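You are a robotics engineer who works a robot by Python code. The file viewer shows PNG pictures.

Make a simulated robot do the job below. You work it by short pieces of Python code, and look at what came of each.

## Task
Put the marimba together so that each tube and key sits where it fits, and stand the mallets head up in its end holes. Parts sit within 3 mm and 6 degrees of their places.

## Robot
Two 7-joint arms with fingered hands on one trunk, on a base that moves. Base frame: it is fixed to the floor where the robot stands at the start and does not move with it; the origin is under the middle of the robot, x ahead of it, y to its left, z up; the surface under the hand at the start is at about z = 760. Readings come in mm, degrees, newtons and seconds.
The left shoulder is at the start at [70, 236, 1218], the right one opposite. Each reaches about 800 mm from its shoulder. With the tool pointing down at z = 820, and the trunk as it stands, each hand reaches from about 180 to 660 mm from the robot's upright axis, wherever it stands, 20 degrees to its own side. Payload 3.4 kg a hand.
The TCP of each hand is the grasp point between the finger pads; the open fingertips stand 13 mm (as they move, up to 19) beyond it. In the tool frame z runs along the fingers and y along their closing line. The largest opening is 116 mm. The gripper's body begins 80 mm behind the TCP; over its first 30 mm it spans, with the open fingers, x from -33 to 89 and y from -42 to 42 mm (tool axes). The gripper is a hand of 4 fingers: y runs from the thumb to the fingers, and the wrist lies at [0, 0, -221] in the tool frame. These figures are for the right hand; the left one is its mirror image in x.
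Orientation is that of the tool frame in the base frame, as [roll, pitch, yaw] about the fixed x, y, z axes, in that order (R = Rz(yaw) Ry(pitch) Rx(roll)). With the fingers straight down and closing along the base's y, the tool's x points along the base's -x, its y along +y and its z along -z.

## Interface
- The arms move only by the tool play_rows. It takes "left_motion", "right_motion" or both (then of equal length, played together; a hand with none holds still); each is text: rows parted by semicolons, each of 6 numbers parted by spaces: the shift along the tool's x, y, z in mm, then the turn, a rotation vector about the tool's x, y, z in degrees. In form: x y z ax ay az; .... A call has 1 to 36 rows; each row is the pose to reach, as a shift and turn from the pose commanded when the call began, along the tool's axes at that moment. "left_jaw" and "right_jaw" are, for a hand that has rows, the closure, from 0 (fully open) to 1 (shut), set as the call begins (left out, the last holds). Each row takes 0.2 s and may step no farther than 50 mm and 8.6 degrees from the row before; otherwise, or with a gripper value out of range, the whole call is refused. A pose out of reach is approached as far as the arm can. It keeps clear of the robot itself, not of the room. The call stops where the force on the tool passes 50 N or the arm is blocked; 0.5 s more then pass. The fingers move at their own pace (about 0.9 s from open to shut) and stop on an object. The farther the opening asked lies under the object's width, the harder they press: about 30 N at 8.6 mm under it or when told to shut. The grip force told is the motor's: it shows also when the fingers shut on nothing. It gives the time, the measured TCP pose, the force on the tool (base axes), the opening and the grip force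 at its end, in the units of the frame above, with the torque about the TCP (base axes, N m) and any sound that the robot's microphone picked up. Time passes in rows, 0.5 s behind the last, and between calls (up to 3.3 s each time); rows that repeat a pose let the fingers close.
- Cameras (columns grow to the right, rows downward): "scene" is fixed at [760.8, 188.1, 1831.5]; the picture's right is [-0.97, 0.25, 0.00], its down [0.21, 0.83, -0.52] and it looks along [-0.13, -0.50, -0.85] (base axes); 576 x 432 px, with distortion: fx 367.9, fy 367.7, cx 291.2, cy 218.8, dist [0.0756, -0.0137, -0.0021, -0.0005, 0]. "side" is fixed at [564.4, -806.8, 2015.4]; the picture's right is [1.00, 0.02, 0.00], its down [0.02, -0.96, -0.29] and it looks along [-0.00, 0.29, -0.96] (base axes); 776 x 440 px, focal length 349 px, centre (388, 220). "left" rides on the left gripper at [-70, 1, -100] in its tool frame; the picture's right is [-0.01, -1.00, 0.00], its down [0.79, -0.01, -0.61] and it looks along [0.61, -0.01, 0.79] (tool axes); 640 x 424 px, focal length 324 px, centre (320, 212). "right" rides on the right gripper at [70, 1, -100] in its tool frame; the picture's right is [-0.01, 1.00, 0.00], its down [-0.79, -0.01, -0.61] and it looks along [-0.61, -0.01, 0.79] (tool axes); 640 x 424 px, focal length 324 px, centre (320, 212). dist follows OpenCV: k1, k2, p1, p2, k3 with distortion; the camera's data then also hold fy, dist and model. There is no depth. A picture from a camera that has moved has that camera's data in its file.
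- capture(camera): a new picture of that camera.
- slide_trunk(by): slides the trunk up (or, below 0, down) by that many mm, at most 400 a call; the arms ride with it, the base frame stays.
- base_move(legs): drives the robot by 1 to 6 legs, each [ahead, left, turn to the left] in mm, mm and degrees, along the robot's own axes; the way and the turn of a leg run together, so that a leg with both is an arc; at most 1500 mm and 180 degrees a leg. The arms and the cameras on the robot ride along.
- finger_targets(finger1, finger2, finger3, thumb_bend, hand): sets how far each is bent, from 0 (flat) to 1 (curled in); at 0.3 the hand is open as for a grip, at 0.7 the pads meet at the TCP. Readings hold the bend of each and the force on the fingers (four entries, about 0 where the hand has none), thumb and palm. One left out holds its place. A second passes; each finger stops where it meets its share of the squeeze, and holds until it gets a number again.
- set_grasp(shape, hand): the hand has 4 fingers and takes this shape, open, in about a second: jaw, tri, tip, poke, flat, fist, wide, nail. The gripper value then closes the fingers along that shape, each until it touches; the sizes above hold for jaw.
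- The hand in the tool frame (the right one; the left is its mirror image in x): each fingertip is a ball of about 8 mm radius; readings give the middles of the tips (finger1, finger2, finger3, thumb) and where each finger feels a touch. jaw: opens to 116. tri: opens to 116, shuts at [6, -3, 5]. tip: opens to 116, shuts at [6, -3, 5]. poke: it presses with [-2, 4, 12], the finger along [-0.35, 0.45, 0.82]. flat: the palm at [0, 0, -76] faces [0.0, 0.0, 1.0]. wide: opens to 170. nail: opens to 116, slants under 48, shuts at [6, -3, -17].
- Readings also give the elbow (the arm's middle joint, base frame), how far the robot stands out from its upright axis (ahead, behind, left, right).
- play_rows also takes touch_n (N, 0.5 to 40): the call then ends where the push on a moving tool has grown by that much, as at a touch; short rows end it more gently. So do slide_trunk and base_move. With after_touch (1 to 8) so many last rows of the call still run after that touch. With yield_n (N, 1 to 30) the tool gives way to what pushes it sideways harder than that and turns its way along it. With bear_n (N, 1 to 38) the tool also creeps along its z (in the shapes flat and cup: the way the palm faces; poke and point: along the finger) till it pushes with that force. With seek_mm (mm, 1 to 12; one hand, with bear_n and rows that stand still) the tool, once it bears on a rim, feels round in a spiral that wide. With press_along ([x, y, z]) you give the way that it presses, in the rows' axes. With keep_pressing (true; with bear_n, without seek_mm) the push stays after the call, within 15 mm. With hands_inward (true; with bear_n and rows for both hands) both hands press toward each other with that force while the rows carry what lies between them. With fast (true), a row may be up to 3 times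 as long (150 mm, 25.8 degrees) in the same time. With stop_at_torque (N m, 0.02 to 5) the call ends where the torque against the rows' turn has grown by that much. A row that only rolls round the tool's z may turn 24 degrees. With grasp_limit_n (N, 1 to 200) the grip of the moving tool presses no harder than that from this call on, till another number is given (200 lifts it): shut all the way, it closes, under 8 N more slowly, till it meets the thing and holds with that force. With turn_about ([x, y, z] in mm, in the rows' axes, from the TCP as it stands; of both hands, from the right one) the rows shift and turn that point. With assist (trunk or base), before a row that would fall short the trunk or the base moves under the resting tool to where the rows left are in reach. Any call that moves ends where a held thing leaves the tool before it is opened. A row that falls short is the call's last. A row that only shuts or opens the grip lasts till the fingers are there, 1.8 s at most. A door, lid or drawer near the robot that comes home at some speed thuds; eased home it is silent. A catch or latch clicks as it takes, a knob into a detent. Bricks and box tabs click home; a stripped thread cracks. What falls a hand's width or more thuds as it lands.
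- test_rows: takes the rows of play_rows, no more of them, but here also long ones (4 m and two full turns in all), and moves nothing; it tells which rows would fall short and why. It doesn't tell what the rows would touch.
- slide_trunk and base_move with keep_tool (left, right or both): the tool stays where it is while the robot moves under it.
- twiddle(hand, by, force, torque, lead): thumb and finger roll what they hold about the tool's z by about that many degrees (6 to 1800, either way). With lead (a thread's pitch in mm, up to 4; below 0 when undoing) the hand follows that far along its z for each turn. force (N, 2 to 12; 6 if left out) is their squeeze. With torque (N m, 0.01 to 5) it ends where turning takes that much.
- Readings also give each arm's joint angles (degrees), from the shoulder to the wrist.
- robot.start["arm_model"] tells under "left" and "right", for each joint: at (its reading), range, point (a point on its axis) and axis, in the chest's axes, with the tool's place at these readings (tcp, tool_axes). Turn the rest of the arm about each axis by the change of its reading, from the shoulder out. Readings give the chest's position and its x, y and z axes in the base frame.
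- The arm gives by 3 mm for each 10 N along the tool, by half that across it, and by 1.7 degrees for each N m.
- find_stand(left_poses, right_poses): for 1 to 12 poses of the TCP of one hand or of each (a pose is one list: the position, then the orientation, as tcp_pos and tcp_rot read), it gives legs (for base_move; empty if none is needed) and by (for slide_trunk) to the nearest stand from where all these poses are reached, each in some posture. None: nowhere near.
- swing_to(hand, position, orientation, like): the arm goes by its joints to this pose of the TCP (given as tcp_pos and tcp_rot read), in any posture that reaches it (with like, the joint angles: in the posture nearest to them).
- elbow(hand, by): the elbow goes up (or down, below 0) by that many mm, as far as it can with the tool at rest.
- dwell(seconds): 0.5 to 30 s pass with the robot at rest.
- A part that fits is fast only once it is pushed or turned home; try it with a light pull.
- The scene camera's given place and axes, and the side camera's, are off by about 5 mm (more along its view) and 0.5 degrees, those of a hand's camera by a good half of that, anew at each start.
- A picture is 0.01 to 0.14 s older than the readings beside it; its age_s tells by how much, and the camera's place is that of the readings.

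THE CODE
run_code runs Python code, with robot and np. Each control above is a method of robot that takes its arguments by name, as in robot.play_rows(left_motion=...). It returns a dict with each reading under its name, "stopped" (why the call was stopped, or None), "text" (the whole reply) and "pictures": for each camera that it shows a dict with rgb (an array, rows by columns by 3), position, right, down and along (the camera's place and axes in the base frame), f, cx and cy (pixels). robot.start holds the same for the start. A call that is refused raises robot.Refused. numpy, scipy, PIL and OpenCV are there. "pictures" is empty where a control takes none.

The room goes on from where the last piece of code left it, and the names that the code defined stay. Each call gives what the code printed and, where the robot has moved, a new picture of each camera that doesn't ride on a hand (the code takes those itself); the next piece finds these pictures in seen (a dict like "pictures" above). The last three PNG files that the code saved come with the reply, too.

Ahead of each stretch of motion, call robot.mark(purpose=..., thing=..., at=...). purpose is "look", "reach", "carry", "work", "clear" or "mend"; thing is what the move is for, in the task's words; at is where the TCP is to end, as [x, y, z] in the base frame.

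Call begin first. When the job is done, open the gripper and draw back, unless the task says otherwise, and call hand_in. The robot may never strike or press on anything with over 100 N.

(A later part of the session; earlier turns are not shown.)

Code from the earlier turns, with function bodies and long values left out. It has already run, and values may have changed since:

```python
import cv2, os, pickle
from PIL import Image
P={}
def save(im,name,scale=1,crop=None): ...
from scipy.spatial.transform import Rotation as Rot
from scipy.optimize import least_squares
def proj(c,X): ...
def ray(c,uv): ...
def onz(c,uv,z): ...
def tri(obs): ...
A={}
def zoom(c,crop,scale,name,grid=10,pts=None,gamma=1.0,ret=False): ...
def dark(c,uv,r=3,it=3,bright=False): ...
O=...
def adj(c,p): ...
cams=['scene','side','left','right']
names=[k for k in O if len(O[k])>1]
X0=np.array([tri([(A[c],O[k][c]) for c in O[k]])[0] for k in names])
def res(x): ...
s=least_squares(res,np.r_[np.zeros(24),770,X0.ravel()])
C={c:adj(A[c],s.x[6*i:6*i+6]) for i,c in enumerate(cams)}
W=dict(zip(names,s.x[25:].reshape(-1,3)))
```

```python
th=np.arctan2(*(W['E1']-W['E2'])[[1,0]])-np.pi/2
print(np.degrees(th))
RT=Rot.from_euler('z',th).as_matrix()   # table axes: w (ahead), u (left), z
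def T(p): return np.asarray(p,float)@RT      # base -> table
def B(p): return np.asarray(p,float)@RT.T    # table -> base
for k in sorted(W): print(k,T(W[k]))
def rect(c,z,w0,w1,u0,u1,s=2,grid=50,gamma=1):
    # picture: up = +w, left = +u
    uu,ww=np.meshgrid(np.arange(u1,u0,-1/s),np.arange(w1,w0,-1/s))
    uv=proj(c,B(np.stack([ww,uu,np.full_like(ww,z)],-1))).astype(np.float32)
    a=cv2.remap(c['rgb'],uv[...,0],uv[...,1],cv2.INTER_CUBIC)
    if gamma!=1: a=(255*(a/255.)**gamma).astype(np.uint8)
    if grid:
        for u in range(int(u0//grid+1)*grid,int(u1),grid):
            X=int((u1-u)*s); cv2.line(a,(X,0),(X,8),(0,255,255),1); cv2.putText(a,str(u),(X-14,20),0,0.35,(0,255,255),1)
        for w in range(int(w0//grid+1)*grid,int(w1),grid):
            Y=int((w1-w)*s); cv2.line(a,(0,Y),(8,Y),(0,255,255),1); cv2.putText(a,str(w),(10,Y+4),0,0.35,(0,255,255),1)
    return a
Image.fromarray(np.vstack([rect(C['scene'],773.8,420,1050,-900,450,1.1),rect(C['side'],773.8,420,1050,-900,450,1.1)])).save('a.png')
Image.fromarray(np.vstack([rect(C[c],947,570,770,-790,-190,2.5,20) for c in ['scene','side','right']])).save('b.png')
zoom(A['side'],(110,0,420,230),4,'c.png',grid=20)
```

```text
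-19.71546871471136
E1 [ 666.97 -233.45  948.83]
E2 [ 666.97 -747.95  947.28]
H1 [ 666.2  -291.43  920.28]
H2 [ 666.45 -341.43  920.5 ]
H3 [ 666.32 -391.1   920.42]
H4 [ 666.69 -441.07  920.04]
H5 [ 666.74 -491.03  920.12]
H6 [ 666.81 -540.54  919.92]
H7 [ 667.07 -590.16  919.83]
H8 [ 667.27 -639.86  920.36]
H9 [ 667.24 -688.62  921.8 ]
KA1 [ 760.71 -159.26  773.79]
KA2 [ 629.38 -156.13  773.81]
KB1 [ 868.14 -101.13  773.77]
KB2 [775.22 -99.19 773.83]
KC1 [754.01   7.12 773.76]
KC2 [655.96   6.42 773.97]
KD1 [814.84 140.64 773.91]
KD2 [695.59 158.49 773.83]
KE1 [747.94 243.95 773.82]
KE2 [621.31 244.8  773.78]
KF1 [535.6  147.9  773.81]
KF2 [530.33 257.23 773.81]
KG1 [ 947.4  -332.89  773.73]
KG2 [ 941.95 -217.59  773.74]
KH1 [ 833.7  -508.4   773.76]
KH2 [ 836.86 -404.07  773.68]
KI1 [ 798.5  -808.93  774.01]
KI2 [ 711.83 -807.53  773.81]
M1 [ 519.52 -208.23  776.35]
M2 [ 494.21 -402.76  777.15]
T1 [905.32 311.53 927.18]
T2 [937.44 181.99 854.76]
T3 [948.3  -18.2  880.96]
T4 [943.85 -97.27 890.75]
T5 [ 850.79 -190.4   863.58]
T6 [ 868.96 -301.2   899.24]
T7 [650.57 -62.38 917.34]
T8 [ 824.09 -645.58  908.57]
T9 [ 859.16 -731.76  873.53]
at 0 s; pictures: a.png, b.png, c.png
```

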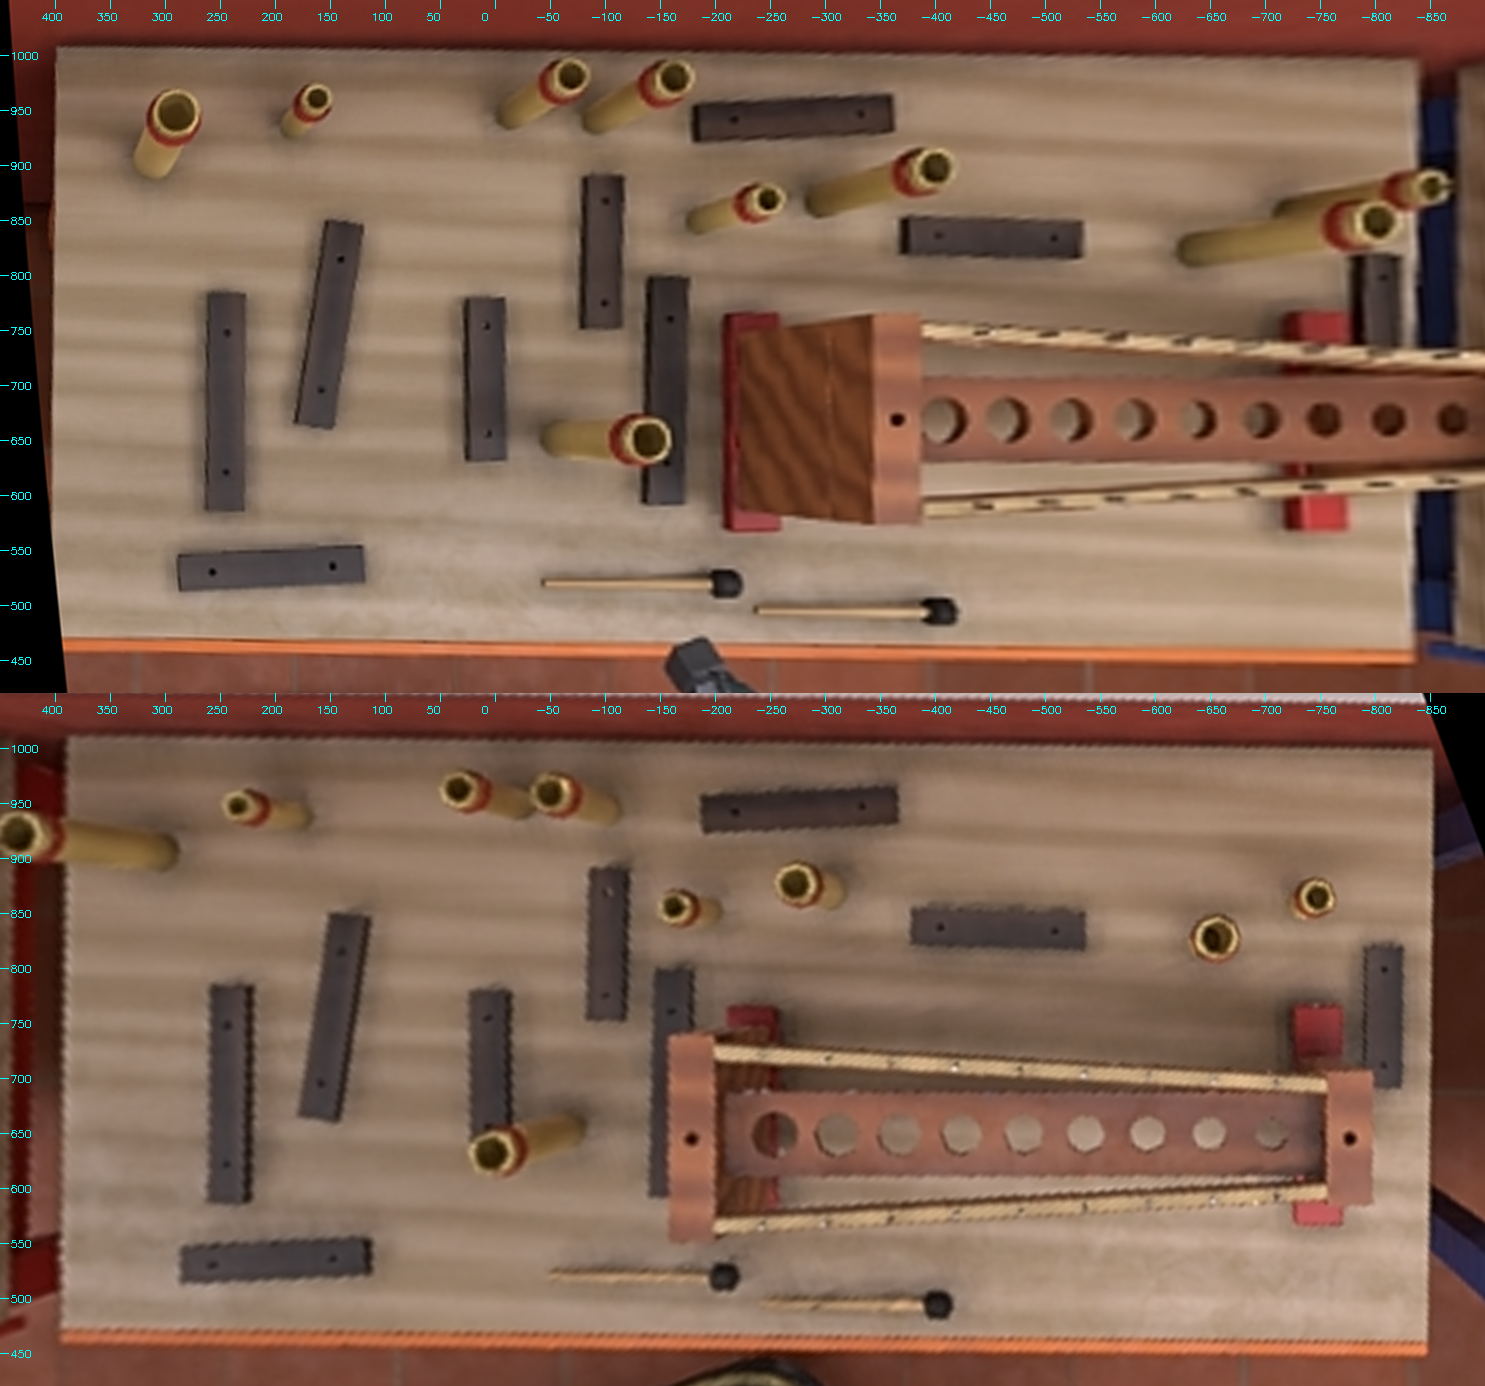

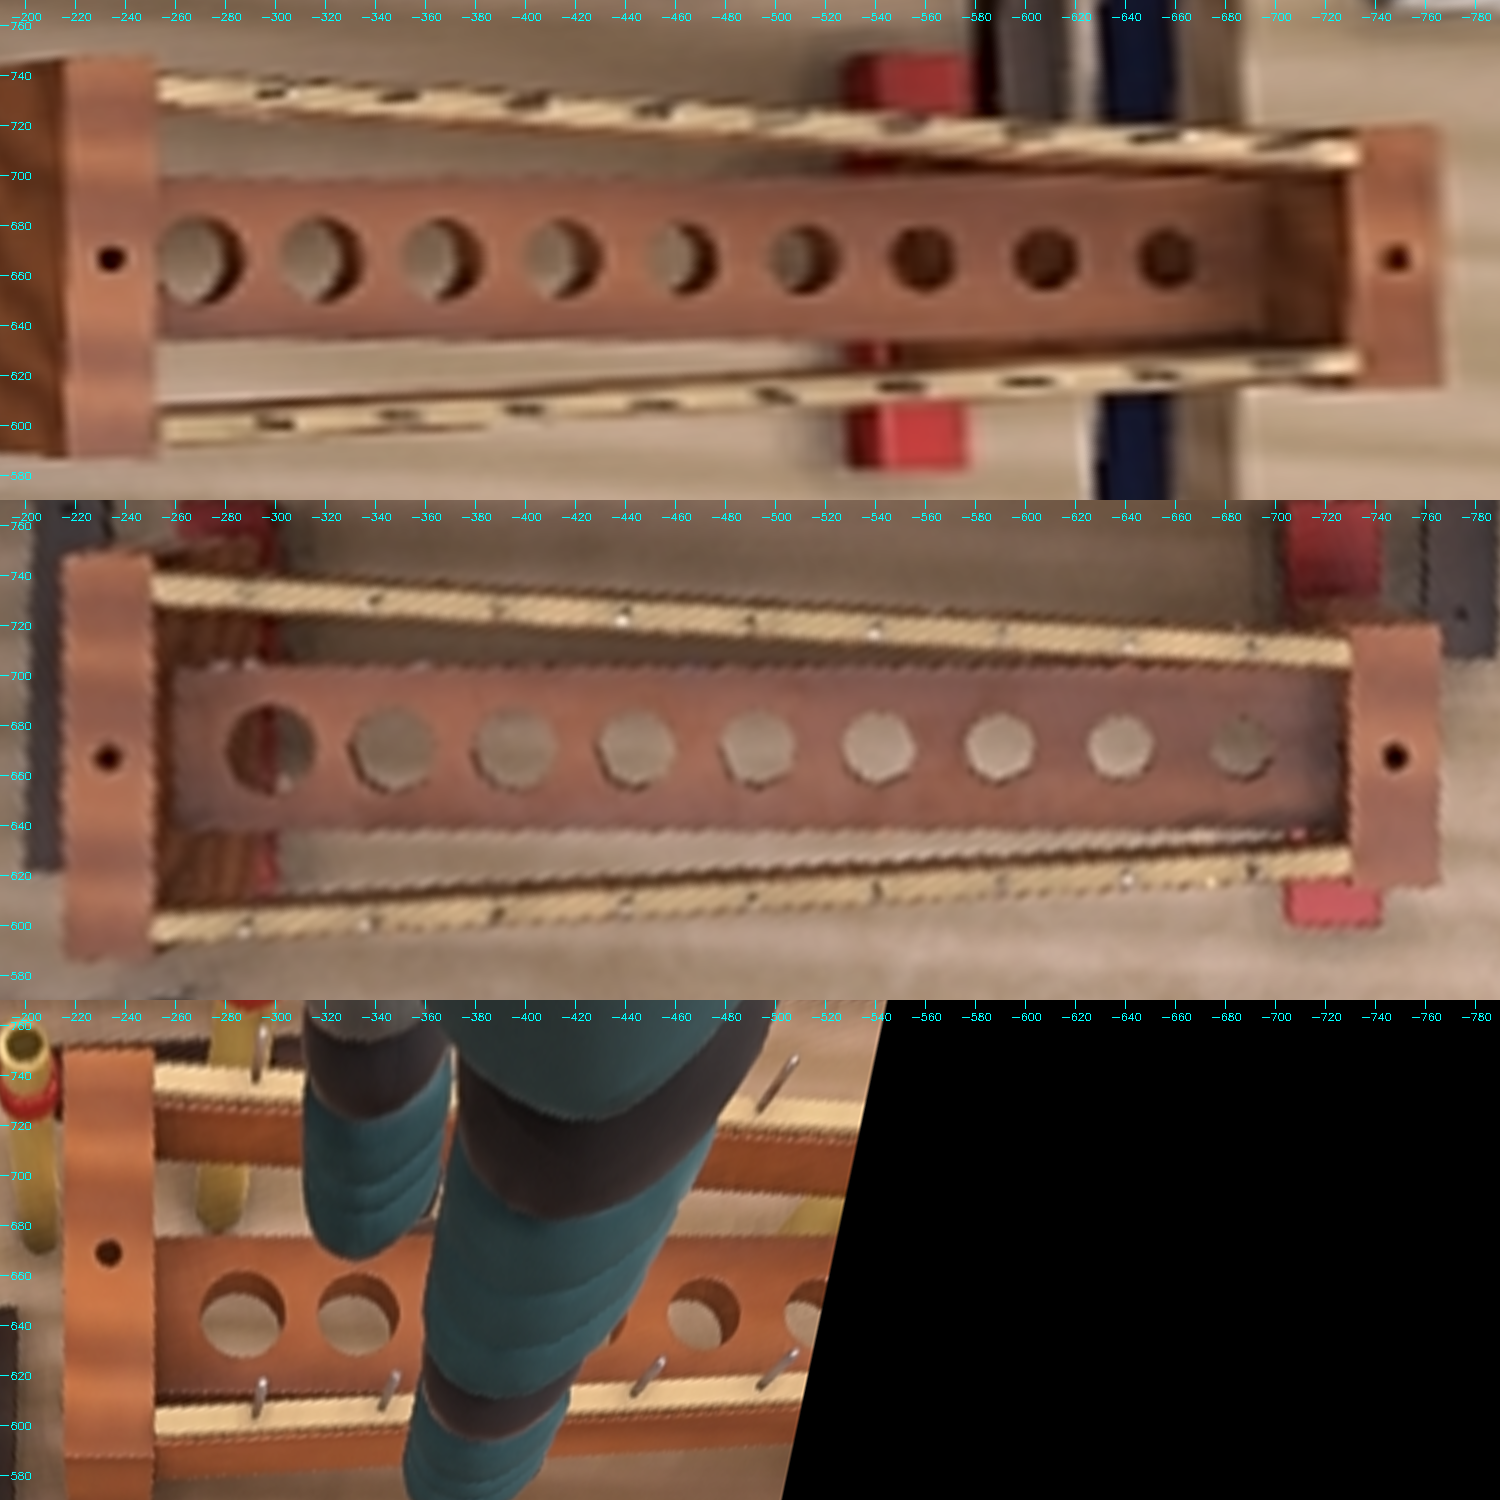

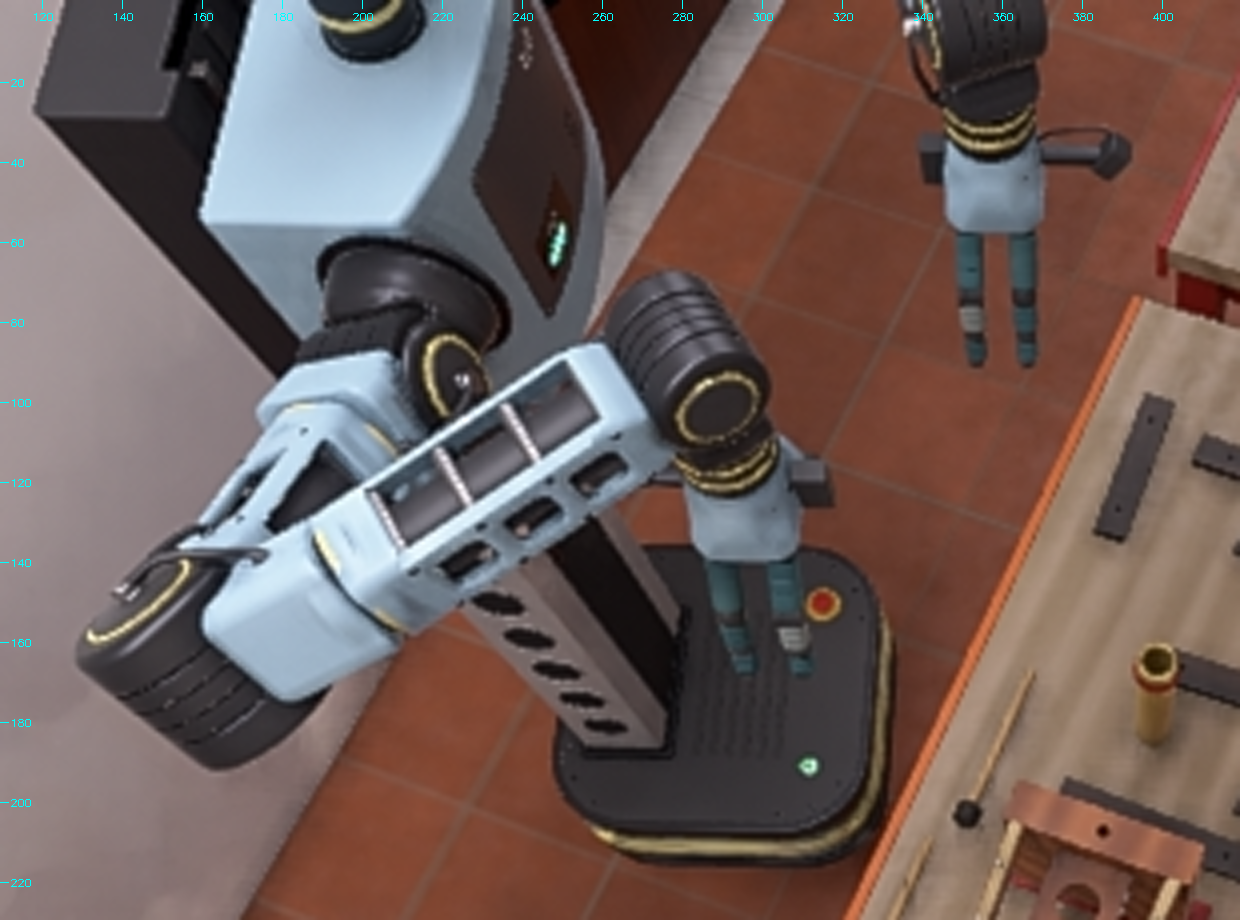

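```python
import time
from scipy.ndimage import map_coordinates, gaussian_filter
def circ(cen,r,a0=0,a1=360,n=48):
    a=np.radians(np.linspace(a0,a1,n,endpoint=(a1-a0)<360))
    return np.asarray(cen,float)+np.stack([r*np.cos(a),r*np.sin(a),0*a],-1)
def overlay(c,curves,crop,scale,gamma=1,grid=20):
    a=zoom(c,crop,scale,None,grid=grid,gamma=gamma,ret=True)
    for cv in curves:
        uv=proj(c,cv).reshape(-1,2)
        for p in uv:
            if np.all(np.abs(p)<3000): cv2.circle(a,(int((p[0]-crop[0]+.5)*scale*16),int((p[1]-crop[1]+.5)*scale*16)),16,(0,255,0),-1,cv2.LINE_AA,4)
    return a
p=W['T7']
cv=[circ(p,16.5,n=24),circ(p-[0,0,13],19.5,n=24),circ(p-[0,0,18],19.5,n=24),circ([p[0],p[1],764],16.5,n=24)]
a=overlay(C['right'],cv,(330,165,400,260),10); b=zoom(C['right'],(330,165,400,260),10,None,ret=True)
Image.fromarray(np.hstack([a,b])).save('a.png')
zoom(A['right'],(400,0,640,260),4,'b.png',grid=20,gamma=.8)
print('leg foot',T(onz(C['right'],(459,72),0)),T(onz(C['right'],(497,84),0)))
print('base front', onz(C['left'],(295,80),130))
print('side leg',T(onz(C['side'],(272,393),0)),T(onz(C['side'],(295,384),0)))
def toolR(yaw,hand='right'):
    # fingers down, hand camera on the side of the robot for yaw 0 (table axes)
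    R=Rot.from_euler('xyz',[180,0,180+yaw+(180 if hand=='left' else 0)],degrees=True).as_matrix()
    return RT@R
def pose_from(stand,hand,p,yaw=0):
    # the pose as it would read if the robot at its start stood at that stand
    w0,u0=stand
    R=RT.T@toolR(yaw,hand)
    return list(np.array(p,float)-[w0,u0,0])+list(Rot.from_matrix(R).as_euler('xyz',degrees=True))
def chk(stand,hand,ps):
    out=[]
    for p in ps:
        r=robot.find_stand(**{hand+'_poses':[[float(v) for v in pose_from(stand,hand,p[:3],p[3] if len(p)>3 else 0)]]})
        out.append((tuple(p),r.get('legs'),r.get('by')))
    for o in out: print(stand,hand,o)
    return r
r=chk((380,200),'left',[(905,312,920),(905,312,1130)])
print(r)
chk((380,200),'right',[(937,182,850),(937,182,1070)]);
chk((380,-20),'right',[(948,-18,870),(948,-18,1090),(651,-62,910),(651,-62,1140),(667,-690,925),(667,-690,1070),(667,-341,925),(667,-341,1140),(705,7,775),(945,-275,775,90)]);
chk((380,-300),'left',[(667,-291,925),(667,-291,1150),(667,-491,955),(667,-391,955),(533,203,775,90),(685,244,775),(695,-158,775)]);
chk((380,-300),'right',[(667,-391,925),(667,-391,1130),(859,-732,865),(765,-808,775),(835,-456,775,90)]);
```

```text
leg foot [496.93 359.32   0.  ] [486.62 520.46   0.  ]
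base front [222.47   2.54 130.  ]
side leg [  358.61 -1105.67    -0.  ] [  452.86 -1023.57     0.  ]
(380, 200) left ((905, 312, 920), [[75.0, 0.0, 0.0]], 0.0)
(380, 200) left ((905, 312, 1130), [[75.0, 0.0, 0.0]], 0.0)
{'stopped': None, 'text': 'legs: [[75.0, 0.0, 0.0]]\nby: 0.0', 'legs': [[75.0, 0.0, 0.0]], 'by': 0.0, 'pictures': {}}
(380, 200) right ((937, 182, 850), [[75.0, 75.0, 0.0]], 0.0)
(380, 200) right ((937, 182, 1070), [[150.0, 0.0, 0.0]], 0.0)
(380, -20) right ((948, -18, 870), [[150.0, 0.0, 0.0]], 0.0)
(380, -20) right ((948, -18, 1090), [[0.0, 0.0, 30.0]], 0.0)
(380, -20) right ((651, -62, 910), [], 0.0)
(380, -20) right ((651, -62, 1140), [], 0.0)
(380, -20) right ((667, -690, 925), [[0.0, -75.0, 0.0]], 0.0)
(380, -20) right ((667, -690, 1070), [[0.0, -75.0, 0.0]], 0.0)
(380, -20) right ((667, -341, 925), [], 0.0)
(380, -20) right ((667, -341, 1140), [], 0.0)
(380, -20) right ((705, 7, 775), [], 0.0)
(380, -20) right ((945, -275, 775, 90), [[75.0, 0.0, 0.0]], -100.0)
(380, -300) left ((667, -291, 925), [], 0.0)
(380, -300) left ((667, -291, 1150), [], 0.0)
(380, -300) left ((667, -491, 955), [[0.0, -75.0, 0.0]], 0.0)
(380, -300) left ((667, -391, 955), [], 0.0)
(380, -300) left ((533, 203, 775, 90), [], 0.0)
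(380, -300) left ((685, 244, 775), [], 0.0)
(380, -300) left ((695, -158, 775), [], 0.0)
(380, -300) right ((667, -391, 925), [], 0.0)
(380, -300) right ((667, -391, 1130), [], 0.0)
(380, -300) right ((859, -732, 865), [], -100.0)
(380, -300) right ((765, -808, 775), [], -100.0)
(380, -300) right ((835, -456, 775, 90), [], 0.0)
at 0 s; pictures: scene, side, a.png, b.png
```

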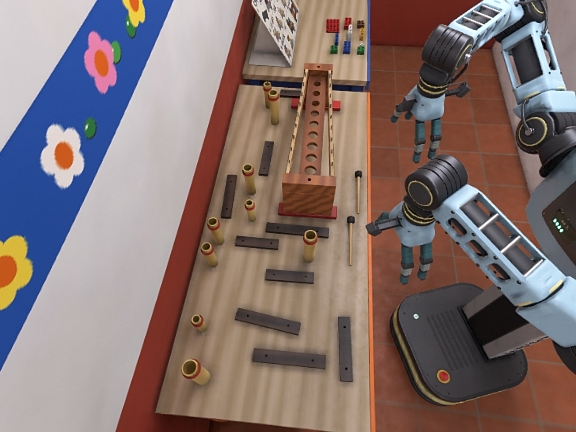

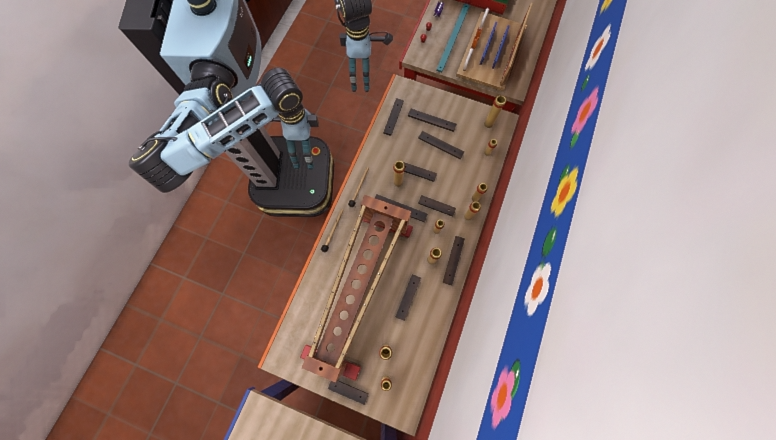

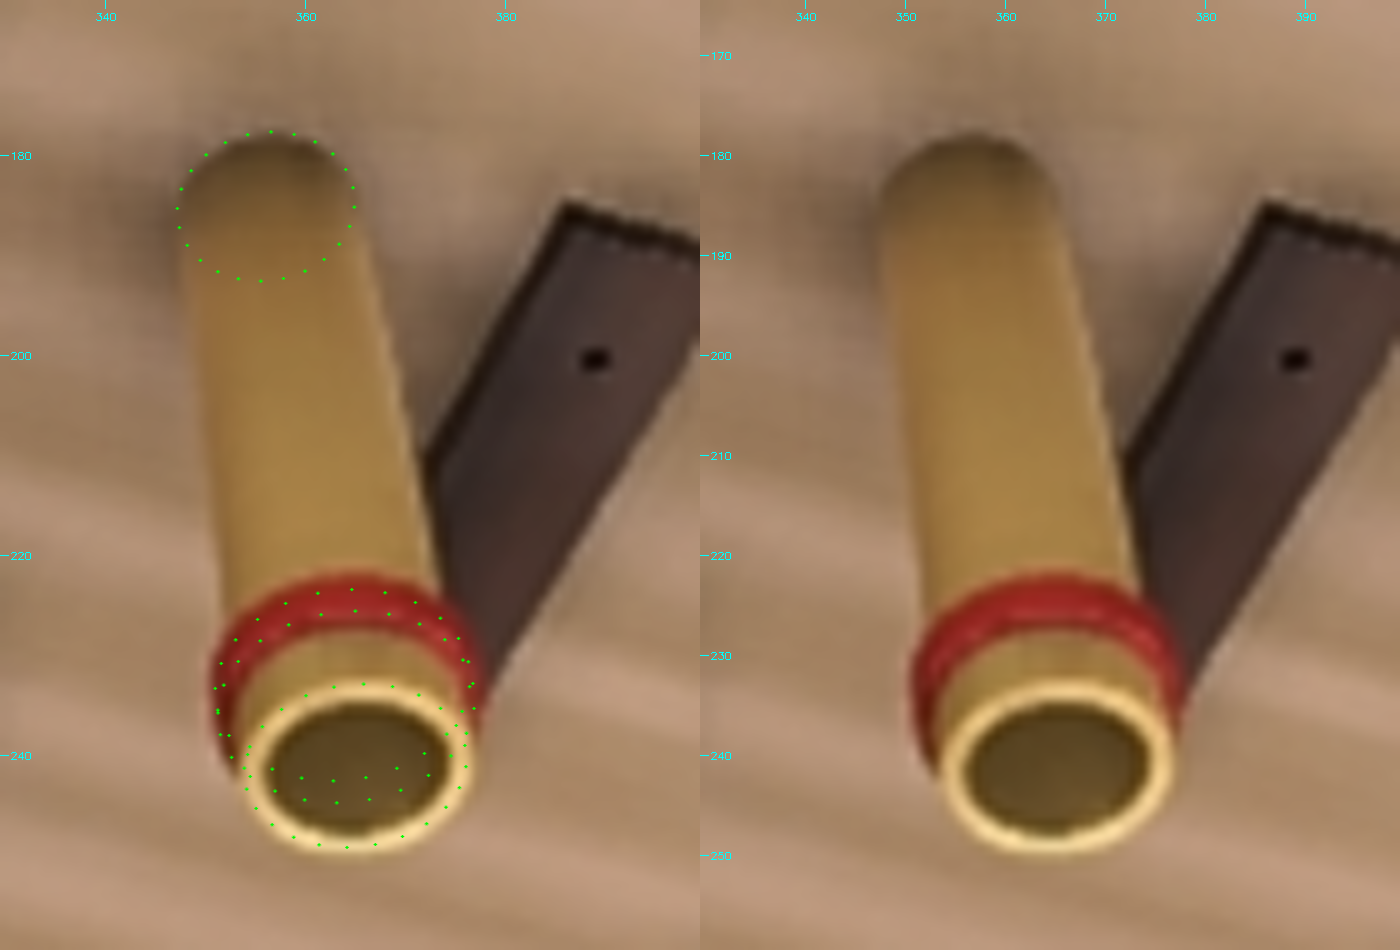

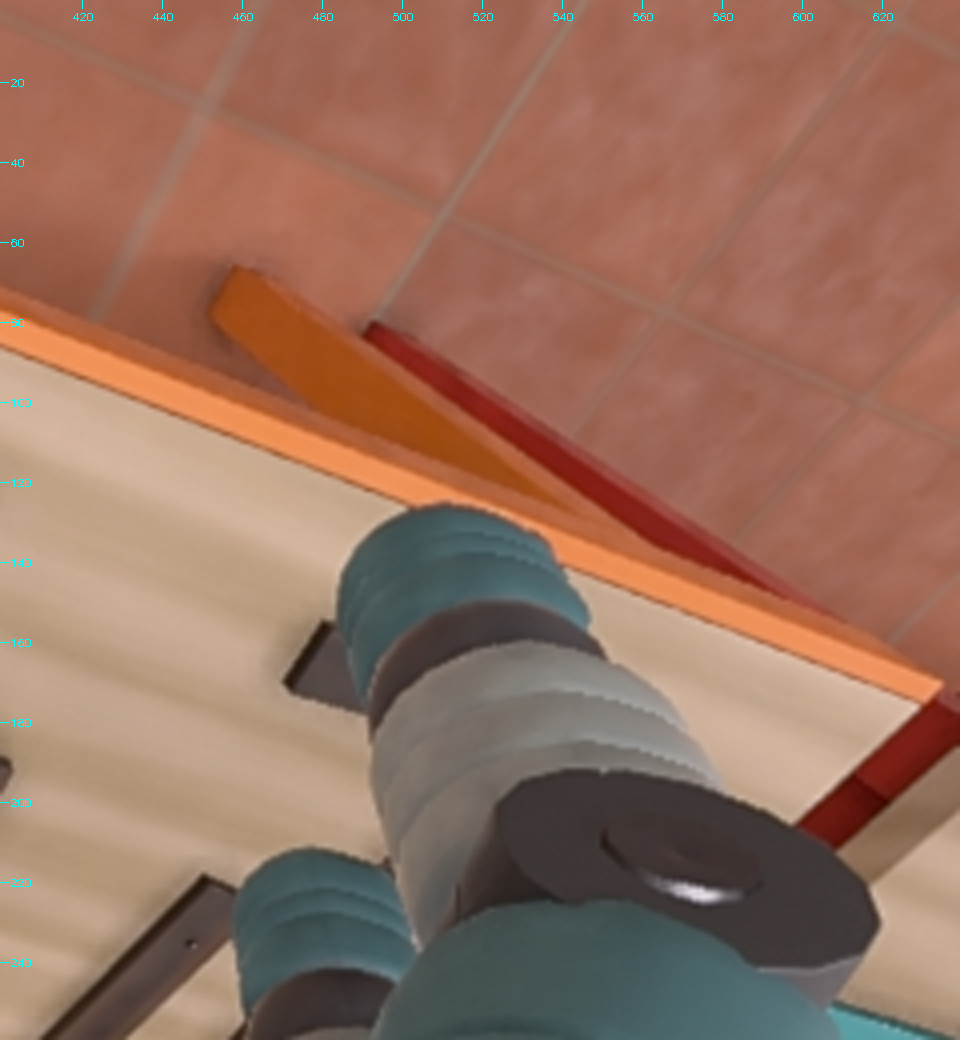

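```python
AM=robot.start['arm_model']
def Rof(r,h): return Rot.from_euler('xyz',r[h+'_tcp_rot'],degrees=True).as_matrix()
def pof(r,h): return np.array(r[h+'_tcp_pos'],float)
def rowstr(p0,R0,poses):
    out=[]
    for p,R in poses:
        d=R0.T@(np.asarray(p)-p0); rv=Rot.from_matrix(R0.T@R).as_rotvec(degrees=True)
        out.append(' '.join('%.2f'%v for v in list(d)+list(rv)))
    return '; '.join(out)
S=robot.start
def fk(h,q,all=False):
    m=AM[h]; R=np.eye(3); t=np.zeros(3); pts=[];axs=[]
    for i in range(7):
        a=np.array(m['axis'][i]); a/=np.linalg.norm(a); p=np.array(m['point'][i])
        pts.append(R@p+t); axs.append(R@a)
        Ri=Rot.from_rotvec(a*np.radians(q[i]-m['at'][i])).as_matrix()
        t=R@(p-Ri@p)+t; R=R@Ri
    P_=R@np.array(m['tcp'])+t; Rt=R@np.array(m['tool_axes']).T
    return (P_,Rt,np.array(pts),np.array(axs)) if all else (P_,Rt)
for h in ['left','right']:
    q=np.array(AM[h]['at']); 
    for e in [2,20,40,60,90]:
        q[3]=e; _,_,pts,_=fk(h,q,True); print(h,e,np.linalg.norm(pts[5]-pts[1]))
def tst(stand,h,ps):
    poses=[]
    for p in ps:
        w0,u0,hd=stand; Rh=Rot.from_euler('z',hd,degrees=True).as_matrix()
        poses.append((Rh.T@(np.array(p[:3],float)-[w0,u0,0]),Rh.T@RT.T@toolR(p[3] if len(p)>3 else 0,h)))
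    r=robot.test_rows(**{h+'_motion':rowstr(pof(S,h),Rof(S,h),poses)})
    print(stand,h,ps,'\n   ',r['text'])
tst((380,-20,0),'right',[(948,-18,1000),(948,-18,870),(948,-18,1090),(667,-690,1070),(667,-690,925)])
tst((380,50,15),'right',[(937,182,1000,30),(937,182,850,30),(937,182,1070,30)])
tst((380,50,15),'left',[(800,312,1150,90),(905,312,1050,0),(905,312,920,0),(905,312,1130,0)])
X,e=tri([(C['scene'],(443.5,376)),(C['side'],(314.6,149.8))]);print('red button',X,e)
X,e=tri([(C['scene'],(416,316)),(C['side'],(311.3,190.7))]);print('led',X,e)
def rectb(c,z,x0,x1,y0,y1,s=1,grid=50):
    yy,xx=np.meshgrid(np.arange(y1,y0,-1/s),np.arange(x1,x0,-1/s))
    uv=proj(c,np.stack([xx,yy,np.full_like(xx,z)],-1)).astype(np.float32)
    a=cv2.remap(c['rgb'],uv[...,0],uv[...,1],cv2.INTER_CUBIC)
    for u in range(int(y0//grid+1)*grid,int(y1),grid):
        X=int((y1-u)*s); cv2.line(a,(X,0),(X,8),(0,255,255),1); cv2.putText(a,str(u),(X-14,20),0,0.35,(0,255,255),1)
    for w in range(int(x0//grid+1)*grid,int(x1),grid):
        Y=int((x1-w)*s); cv2.line(a,(0,Y),(8,Y),(0,255,255),1); cv2.putText(a,str(w),(10,Y+4),0,0.35,(0,255,255),1)
    return a
Image.fromarray(np.hstack([rectb(C[c],X[2]-60,-350,350,-350,350) for c in ['scene','side']])).save('a.png')
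```

```text
left 2 577.9201034174768
left 20 578.2294709379154
left 40 561.9304806572594
left 60 528.6086560087756
left 90 449.0828636391898
right 2 578.0107570742545
right 20 578.3089337776765
right 40 561.9957001079048
right 60 528.6581958326425
right 90 449.1075272449921
(380, -20, 0) right [(948, -18, 1000), (948, -18, 870), (948, -18, 1090), (667, -690, 1070), (667, -690, 925)] 
    right hand would fall short: row 1, 2, 3, 4 (row 1: the arm would meet the other arm; short by 214.0 mm and 0.0 degrees; another posture of the arm reaches the last pose; with assist the robot looks for a place from which the rows are in reach)
right fingertips at the last pose, as now bent (base frame): [[266.0, -603.0, 921.0], [304.0, -603.0, 922.0], [304.0, -735.0, 922.0], [266.0, -735.0, 922.0]]
(380, 50, 15) right [(937, 182, 1000, 30), (937, 182, 850, 30), (937, 182, 1070, 30)] 
    right hand would fall short: row 1, 2, 3 (row 1: the arm would meet the other arm; short by 197.0 mm and 7.0 degrees; the last pose is in reach with the trunk moved by 150.0 mm; with assist the robot looks for a place from which the rows are in reach)
right fingertips at the last pose, as now bent (base frame): [[535.0, 43.0, 1065.0], [572.0, 53.0, 1065.0], [606.0, -75.0, 1065.0], [569.0, -85.0, 1065.0]]
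(380, 50, 15) left [(800, 312, 1150, 90), (905, 312, 1050, 0), (905, 312, 920, 0), (905, 312, 1130, 0)] 
    every row is in reach
left fingertips at the last pose, as now bent (base frame): [[538.0, 59.0, 1127.0], [574.0, 49.0, 1127.0], [609.0, 177.0, 1126.0], [572.0, 186.0, 1126.0]]
red button [139.43 119.95 260.43] [array([ 0.61, -0.02]), array([0.37, 0.16])]
led [ 139.09 -121.92  253.74] [array([ 0.38, -0.03]), array([0.27, 0.1 ])]
at 0 s; pictures: scene, side, a.png
```

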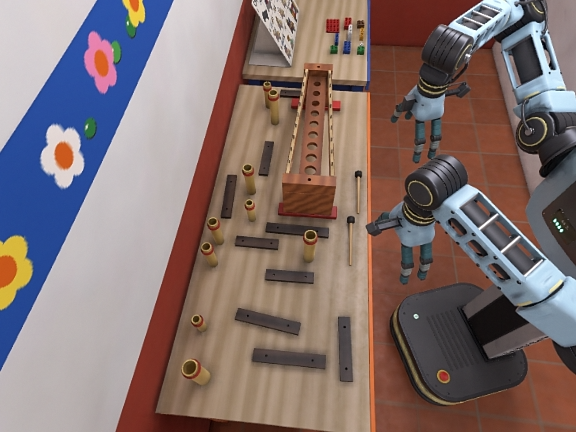

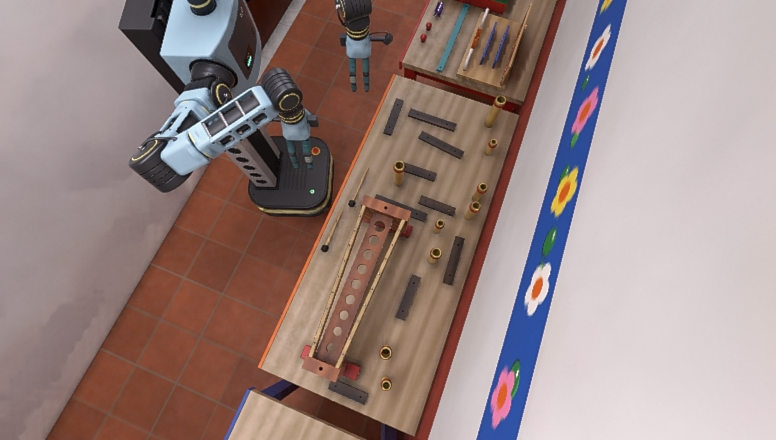

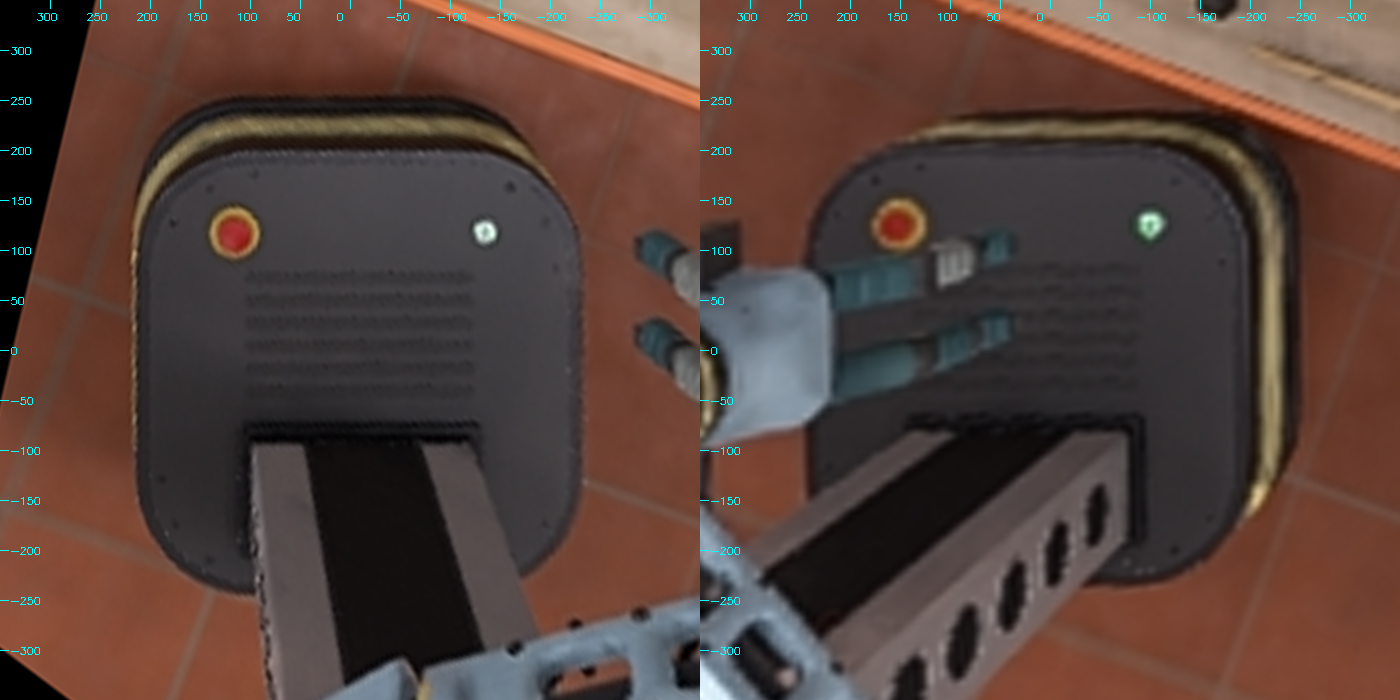

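```python
from scipy.optimize import differential_evolution
SW=np.radians(np.arange(0,360,7.5))
def sdbox(p):
    q=np.abs(p-np.array([20,0,20]))-np.array([110,125,130])
    return np.linalg.norm(np.maximum(q,0),axis=-1)+np.minimum(q.max(-1),0)-35
def margin(stand,h,p,yaw=0,fixyaw=True):
    w0,u0,hd,dz=stand; a=np.radians(hd); c,s_=np.cos(a),np.sin(a)
    d=np.array(p,float)-[w0,u0,1218+dz]; t=np.array([c*d[0]+s_*d[1],-s_*d[0]+c*d[1],d[2]]); yw=yaw-hd
    if h=='left': t[1]=-t[1]; yw=-yw
    Sh=np.array([67,-236,0.]); Wr=t+[0,0,221]; v=Wr-Sh; L=np.linalg.norm(v)
    m=min(545-L,(L-230))
    if L>=577: return m
    l1,l2=275,305; x=(L*L+l1*l1-l2*l2)/(2*L); r=np.sqrt(max(l1*l1-x*x,1)); n=v/L
    e1=np.cross(n,[0,0,1]); e1/=np.linalg.norm(e1); e2=np.cross(e1,n)
    E=Sh+n*x+r*(np.cos(SW)[:,None]*e1+np.sin(SW)[:,None]*e2)
    up=(E-Sh)/l1; fa=(Wr-E)/l2
    j2=np.degrees(np.arcsin(-up[:,1])); j6=np.degrees(np.arccos(-fa[:,2]))
    j7=95+np.degrees(np.arctan2(fa[:,1],fa[:,0]))-yw
    mm=np.minimum.reduce([(j2+23)*4,(115-j6)*4,(172-np.abs(j7))*3 if fixyaw else j7*0+500,E[:,2]+1218+dz-1060,(E[:,0]+50)]+[sdbox(E+(Wr-E)*k)-50 for k in (0,.33,.66,1)]+[sdbox(Sh+(E-Sh)*.6)-45])
    cam=t+np.array([-85*np.cos(np.radians(yw)),-85*np.sin(np.radians(yw)),100])
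    return min(m,mm.max(),sdbox(cam)-25,sdbox(t+[0,0,150])-50)
TW={k:T(W[k]) for k in W}
slotu=[-291.3-49.8*i for i in range(9)]
TS=dict(T1=0,T7=1,T8=2,T6=3,T4=4,T3=5,T9=6,T5=7,T2=8)
KS=dict(A=0,E=1,D=2,G=3,F=4,H=5,C=6,B=7,I=8)
def tp(k): p=TW[k]; return [((p[0],p[1],p[2]-3),0,False)]
def tl(k): L=TW[k][2]-764; u=slotu[TS[k]]; return [((667,u,935),0,True),((667,u,970+L),0,True)]
def kp(k,yaw=0): p=(TW['K'+k+'1']+TW['K'+k+'2'])/2; return [((p[0],p[1],780),yaw,True)]
def kl(k): u=slotu[KS[k]]; return [((667,u,960),0,True),((667,u,1010),0,True)]
def opt(R=[],L=[],dzb=(-150,150),ub=(-520,60)):
    f=lambda x:-min([margin(x,'right',*a) for a in R]+[margin(x,'left',*a) for a in L])
    s=differential_evolution(f,[(200,450),ub,(-30,30),dzb],seed=1,popsize=10,maxiter=30,tol=.02,polish=False)
    return np.round(s.x),round(-s.fun)
t0=time.time()
print('A',opt(R=tp('T2')+tp('T3')+tp('T4')+tp('T5')+tp('T6')+tl('T3')+tl('T4')+tl('T5')+tl('T6')))
print('A+T7',opt(R=tp('T2')+tp('T3')+tp('T4')+tp('T5')+tp('T6')+tl('T3')+tl('T4')+tl('T5')+tl('T6')+tp('T7')+tl('T7')))
print('A-T2',opt(R=tp('T3')+tp('T4')+tp('T5')+tp('T6')+tl('T3')+tl('T4')+tl('T5')+tl('T6')+tp('T7')+tl('T7')+tl('T2')))
print('S0',opt(R=tp('T2'),L=tp('T1')))
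print('B',opt(R=tl('T2')+tp('T8')+tp('T9')+tl('T8')+tl('T9')+kp('G',90)+kp('H',90)+kp('C')+kp('B')+kp('I')+kl('G')+kl('H')+kl('C')+kl('B')+kl('I')))
print('C',opt(L=tl('T1')+kp('A')+kp('E')+kp('D')+kp('F',-90)+kl('A')+kl('E')+kl('D')+kl('F')+tp('T7')+tl('T7')))
print(time.time()-t0)
```

```text
A (array([438.,  19.,  29.,   6.]), 52)
A+T7 (array([422.,  58.,  23., 120.]), -4)
A-T2 (array([357.,   6.,  14.,  32.]), 18)
S0 (array([ 450.,   59.,   19., -130.]), 71)
B (array([ 271., -233.,   27., -149.]), 16)
C (array([ 203., -321.,  -30., -148.]), 41)
41.58591818809509
at 0 s; pictures: none, as the robot has not moved
```

```python
KY=dict(A=0,B=0,C=0,D=-8.5,E=0,F=-90,G=90,H=90,I=0)
def rep(st,h,items):
    o=[]
    for k in items:
        if k[0]=='T': a,b=tp(k),tl(k)
        else: a,b=kp(k,KY[k]),kl(k)
        o.append('%s %d/%d'%(k,min(margin(st,h,*x) for x in a),min(margin(st,h,*x) for x in b)))
    print(st,h,' | '.join(o))
allT=list(TS); allK=list(KS)
for st in [(430,40,20,0),(410,40,20,0),(400,0,20,0),(390,-20,15,0),(380,-140,12,0),(360,-150,15,0),(360,-150,15,-100),(340,-180,20,-100),(380,-170,10,-100)]:
    rep(st,'right',allT+allK)
for st in [(430,40,20,0),(400,0,20,0),(380,-140,12,0),(380,-170,10,0),(380,-340,0,0),(340,-340,-10,0),(340,-320,-15,0),(340,-320,-15,-100),(380,-250,-15,0),(380,-230,-22,0)]:
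    rep(st,'left',['T1','T7','T4','T3','A','E','D','F','G'])
```

```text
(430, 40, 20, 0) right T1 -35/-56 | T7 -81/-16 | T8 -9/27 | T6 112/73 | T4 154/120 | T3 127/136 | T9 -107/96 | T5 80/49 | T2 25/2 | A 18/-67 | E -60/-24 | D -38/20 | G 99/67 | F -181/114 | H 93/150 | C -27/102 | B 65/53 | I -163/4
(410, 40, 20, 0) right T1 -46/-44 | T7 -70/-6 | T8 -19/35 | T6 130/80 | T4 135/119 | T3 109/133 | T9 -116/91 | T5 98/45 | T2 11/-1 | A 28/-55 | E -52/-14 | D -28/28 | G 82/74 | F -172/120 | H 81/145 | C -12/97 | B 80/49 | I -168/0
(400, 0, 20, 0) right T1 -84/-63 | T7 -37/-31 | T8 9/6 | T6 125/48 | T4 117/92 | T3 86/123 | T9 -87/126 | T5 106/81 | T2 -21/34 | A 37/-75 | E -40/-41 | D -24/-1 | G 82/41 | F -188/86 | H 99/133 | C -28/133 | B 66/85 | I -135/37
(390, -20, 15, 0) right T1 -126/-55 | T7 0/-32 | T8 20/-1 | T6 143/36 | T4 83/76 | T3 48/103 | T9 -75/119 | T5 133/102 | T2 -62/57 | A 50/-66 | E -25/-42 | D -31/-9 | G 62/29 | F -195/70 | H 97/113 | C -24/129 | B 61/107 | I -116/60
(380, -140, 12, 0) right T1 -242/-35 | T7 55/-46 | T8 97/-43 | T6 153/-28 | T4 14/-3 | T3 -33/29 | T9 7/66 | T5 128/90 | T2 -167/109 | A -26/-45 | E -121/-56 | D -64/-53 | G 38/-37 | F -56/-11 | H 129/22 | C -31/60 | B 43/101 | I -19/126
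(360, -150, 15, 0) right T1 -250/-26 | T7 70/-37 | T8 93/-36 | T6 144/-22 | T4 5/1 | T3 -42/32 | T9 3/68 | T5 119/91 | T2 -175/110 | A -18/-35 | E -127/-47 | D -71/-45 | G 30/-31 | F -60/-6 | H 122/25 | C -24/62 | B 49/103 | I -20/126
(360, -150, 15, -100) right T1 -247/-32 | T7 31/-43 | T8 102/-42 | T6 154/-28 | T4 16/-3 | T3 -30/27 | T9 17/56 | T5 128/72 | T2 -162/90 | A 6/-26 | E -102/-37 | D -43/-35 | G 63/-22 | F -32/1 | H 150/32 | C -9/68 | B 48/85 | I 9/101
(340, -180, 20, -100) right T1 -264/-23 | T7 62/-39 | T8 112/-42 | T6 151/-32 | T4 5/-12 | T3 -43/17 | T9 29/52 | T5 130/73 | T2 -177/89 | A 12/-17 | E -120/-32 | D -60/-35 | G 58/-26 | F -50/-6 | H 148/22 | C -5/56 | B 53/86 | I 23/101
(380, -170, 10, -100) right T1 -272/-20 | T7 11/-39 | T8 122/-45 | T6 140/-39 | T4 1/-20 | T3 -48/7 | T9 39/41 | T5 117/59 | T2 -185/79 | A -7/-14 | E -130/-32 | D -69/-39 | G 58/-32 | F -61/-14 | H 143/12 | C -28/45 | B 36/73 | I 35/91
(430, 40, 20, 0) left T1 45/-99 | T7 -22/-142 | T4 -118/-277 | T3 -82/-323 | A -116/-85 | E 41/-131 | D 59/-177 | F 24/-271 | G -257/-224
(400, 0, 20, 0) left T1 12/-77 | T7 1/-118 | T4 -121/-249 | T3 -90/-294 | A -79/-63 | E 65/-107 | D 80/-152 | F 37/-244 | G -251/-198
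(380, -140, 12, 0) left T1 -9/-32 | T7 55/-80 | T4 -48/-116 | T3 -32/-160 | A -1/-33 | E 138/-81 | D 123/-146 | F 44/-109 | G -156/-64
(380, -170, 10, 0) left T1 -13/-10 | T7 57/-41 | T4 -30/-85 | T3 -18/-128 | A -3/-17 | E 152/-42 | D 126/-93 | F 52/-78 | G -133/-33
(380, -340, 0, 0) left T1 -77/4 | T7 -6/-6 | T4 36/-19 | T3 22/-30 | A 38/9 | E 70/1 | D 90/-8 | F 155/-23 | G -62/-19
(340, -340, -10, 0) left T1 -88/27 | T7 -3/12 | T4 35/-11 | T3 19/-13 | A 53/29 | E 59/14 | D 82/0 | F 147/-11 | G -50/-2
(340, -320, -15, 0) left T1 -67/13 | T7 -22/8 | T4 54/-13 | T3 39/-13 | A 57/26 | E 75/16 | D 100/3 | F 155/-11 | G -40/-9
(340, -320, -15, -100) left T1 -64/36 | T7 -38/30 | T4 66/-4 | T3 53/-15 | A 31/36 | E 112/29 | D 139/17 | F 109/-3 | G -25/0
(380, -250, -15, 0) left T1 8/-18 | T7 -61/-17 | T4 89/-28 | T3 86/-39 | A 27/-10 | E 145/-12 | D 150/-23 | F 90/-31 | G -60/-28
(380, -230, -22, 0) left T1 28/-12 | T7 -81/-24 | T4 113/-27 | T3 110/-36 | A 34/-8 | E 156/-20 | D 133/-24 | F 72/-30 | G -50/-25
at 0 s; pictures: none, as the robot has not moved
```

```python
print('leg',T(onz(C['right'],(459,66),0)),T(onz(C['right'],(453,77),0)))
def base_clear(st):
    w0,u0,hd=st[:3]; a=np.radians(hd); c,s_=np.cos(a),np.sin(a); out=[]
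    for lw,lu in [(480,335),(520,335),(560,335),(600,335),(650,335),(480,-785),(540,-785),(600,-785)]:
        d=np.array([lw-w0,lu-u0]); q=np.abs([c*d[0]+s_*d[1],-s_*d[0]+c*d[1]])-115
        out.append(np.linalg.norm(np.maximum(q,0))+min(q.max(),0)-110)
    col=460-(w0-65*c+110*abs(s_))
    return min(min(out),col-20)
import itertools
t0=time.time()
G=[st for st in itertools.product(range(200,451,40),range(-360,161,40),range(0,51,10),[0]) if base_clear(st)>30]
items=allT+allK
MP=np.zeros((len(G),18));ML=MP.copy()
for i,st in enumerate(G):
    for j,k in enumerate(items):
        a,b=(tp(k),tl(k)) if k[0]=='T' else (kp(k,KY[k]),kl(k))
        if k=='F': a=kp(k,90)
        MP[i,j]=min(margin(st,'right',*x) for x in a); ML[i,j]=min(margin(st,'right',*x) for x in b)
print(len(G),time.time()-t0)
MB=np.minimum(MP,ML)
for j,k in enumerate(items): i=MB[:,j].argmax(); i2=MP[:,j].argmax(); print(k,G[i],MB[i,j].round(),' pick',G[i2],MP[i2,j].round())
ok=MB>5
o=np.argsort(-ok.sum(1))[:25]
for i in o: print(G[i],[k for j,k in enumerate(items) if ok[i,j]])
```

```text
leg [478.97 347.3    0.  ] [519.59 348.28   0.  ]
454 7.215198278427124
T1 (320, 120, 50, 0) 75.0  pick (360, 80, 50, 0) 77.0
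T7 (200, 0, 10, 0) 140.0  pick (200, 160, 0, 0) 152.0
T8 (200, -360, 30, 0) 74.0  pick (320, -280, 40, 0) 157.0
T6 (360, 40, 50, 0) 141.0  pick (320, -160, 30, 0) 157.0
T4 (360, 0, 40, 0) 142.0  pick (360, -80, 50, 0) 155.0
T3 (360, -80, 50, 0) 129.0  pick (360, 40, 50, 0) 156.0
T9 (360, -240, 50, 0) 40.0  pick (440, -320, 10, 0) 157.0
T5 (280, -200, 50, 0) 151.0  pick (280, -200, 50, 0) 156.0
T2 (360, -80, 50, 0) 18.0  pick (360, 80, 50, 0) 112.0
A (200, 120, 50, 0) 149.0  pick (200, 120, 40, 0) 155.0
E (240, 160, 50, 0) 86.0  pick (200, 160, 50, 0) 95.0
D (240, 80, 50, 0) 105.0  pick (200, 160, 50, 0) 132.0
G (400, 40, 30, 0) 93.0  pick (360, -160, 50, 0) 124.0
F (200, -40, 50, 0) 110.0  pick (200, 0, 50, 0) 122.0
H (360, -80, 50, 0) 113.0  pick (320, -240, 40, 0) 157.0
C (200, -120, 50, 0) 89.0  pick (200, 160, 40, 0) 142.0
B (280, -160, 50, 0) 113.0  pick (280, 40, 50, 0) 157.0
I (320, -360, 0, 0) 66.0  pick (440, -360, 0, 0) 153.0
(280, 0, 30, 0) ['T7', 'T6', 'T4', 'T3', 'T5', 'A', 'E', 'D', 'F', 'H', 'C', 'B']
(240, -80, 50, 0) ['T7', 'T6', 'T4', 'T3', 'T5', 'E', 'D', 'G', 'F', 'H', 'C', 'B']
(280, 0, 40, 0) ['T6', 'T4', 'T3', 'T5', 'A', 'E', 'D', 'G', 'F', 'H', 'C', 'B']
(360, -40, 40, 0) ['T6', 'T4', 'T3', 'T5', 'T2', 'D', 'G', 'F', 'H', 'C', 'B']
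(280, -40, 50, 0) ['T6', 'T4', 'T3', 'T5', 'E', 'D', 'G', 'F', 'H', 'C', 'B']
(360, 40, 50, 0) ['T1', 'T6', 'T4', 'T3', 'A', 'E', 'D', 'G', 'F', 'H', 'C']
(280, -40, 40, 0) ['T6', 'T4', 'T3', 'T5', 'E', 'D', 'G', 'F', 'H', 'C', 'B']
(240, -120, 50, 0) ['T7', 'T6', 'T4', 'T3', 'T5', 'D', 'G', 'F', 'H', 'C', 'B']
(240, -40, 40, 0) ['T7', 'T6', 'T4', 'T5', 'A', 'E', 'D', 'F', 'H', 'C', 'B']
(320, 0, 20, 0) ['T7', 'T6', 'T4', 'T3', 'T5', 'D', 'G', 'F', 'H', 'C', 'B']
(320, -40, 50, 0) ['T6', 'T4', 'T3', 'T5', 'E', 'D', 'G', 'F', 'H', 'C', 'B']
(280, -40, 30, 0) ['T7', 'T6', 'T4', 'T5', 'D', 'G', 'F', 'H', 'C', 'B']
(280, -120, 40, 0) ['T8', 'T6', 'T4', 'T3', 'T5', 'G', 'F', 'H', 'C', 'B']
(280, -120, 50, 0) ['T6', 'T4', 'T3', 'T5', 'D', 'G', 'F', 'H', 'C', 'B']
(360, 0, 40, 0) ['T6', 'T4', 'T3', 'T5', 'D', 'G', 'F', 'H', 'C', 'B']
(360, -40, 50, 0) ['T6', 'T4', 'T3', 'T5', 'D', 'G', 'F', 'H', 'C', 'B']
(280, -80, 50, 0) ['T6', 'T4', 'T3', 'T5', 'D', 'G', 'F', 'H', 'C', 'B']
(280, -80, 40, 0) ['T6', 'T4', 'T3', 'T5', 'D', 'G', 'F', 'H', 'C', 'B']
(320, 0, 40, 0) ['T6', 'T4', 'T3', 'T5', 'D', 'G', 'F', 'H', 'C', 'B']
(240, -80, 40, 0) ['T7', 'T6', 'T4', 'T5', 'A', 'D', 'F', 'H', 'C', 'B']
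(320, 40, 20, 0) ['T6', 'T4', 'T3', 'T5', 'A', 'D', 'F', 'H', 'C', 'B']
(320, 40, 50, 0) ['T1', 'T6', 'T4', 'T3', 'A', 'E', 'D', 'G', 'F', 'H']
(320, 40, 10, 0) ['T7', 'T6', 'T4', 'T5', 'A', 'D', 'F', 'H', 'C', 'B']
(280, 0, 50, 0) ['T6', 'T4', 'T3', 'A', 'E', 'D', 'G', 'F', 'H', 'C']
(320, -40, 40, 0) ['T6', 'T4', 'T3', 'T5', 'D', 'G', 'F', 'H', 'C', 'B']
at 0 s; pictures: none, as the robot has not moved
```

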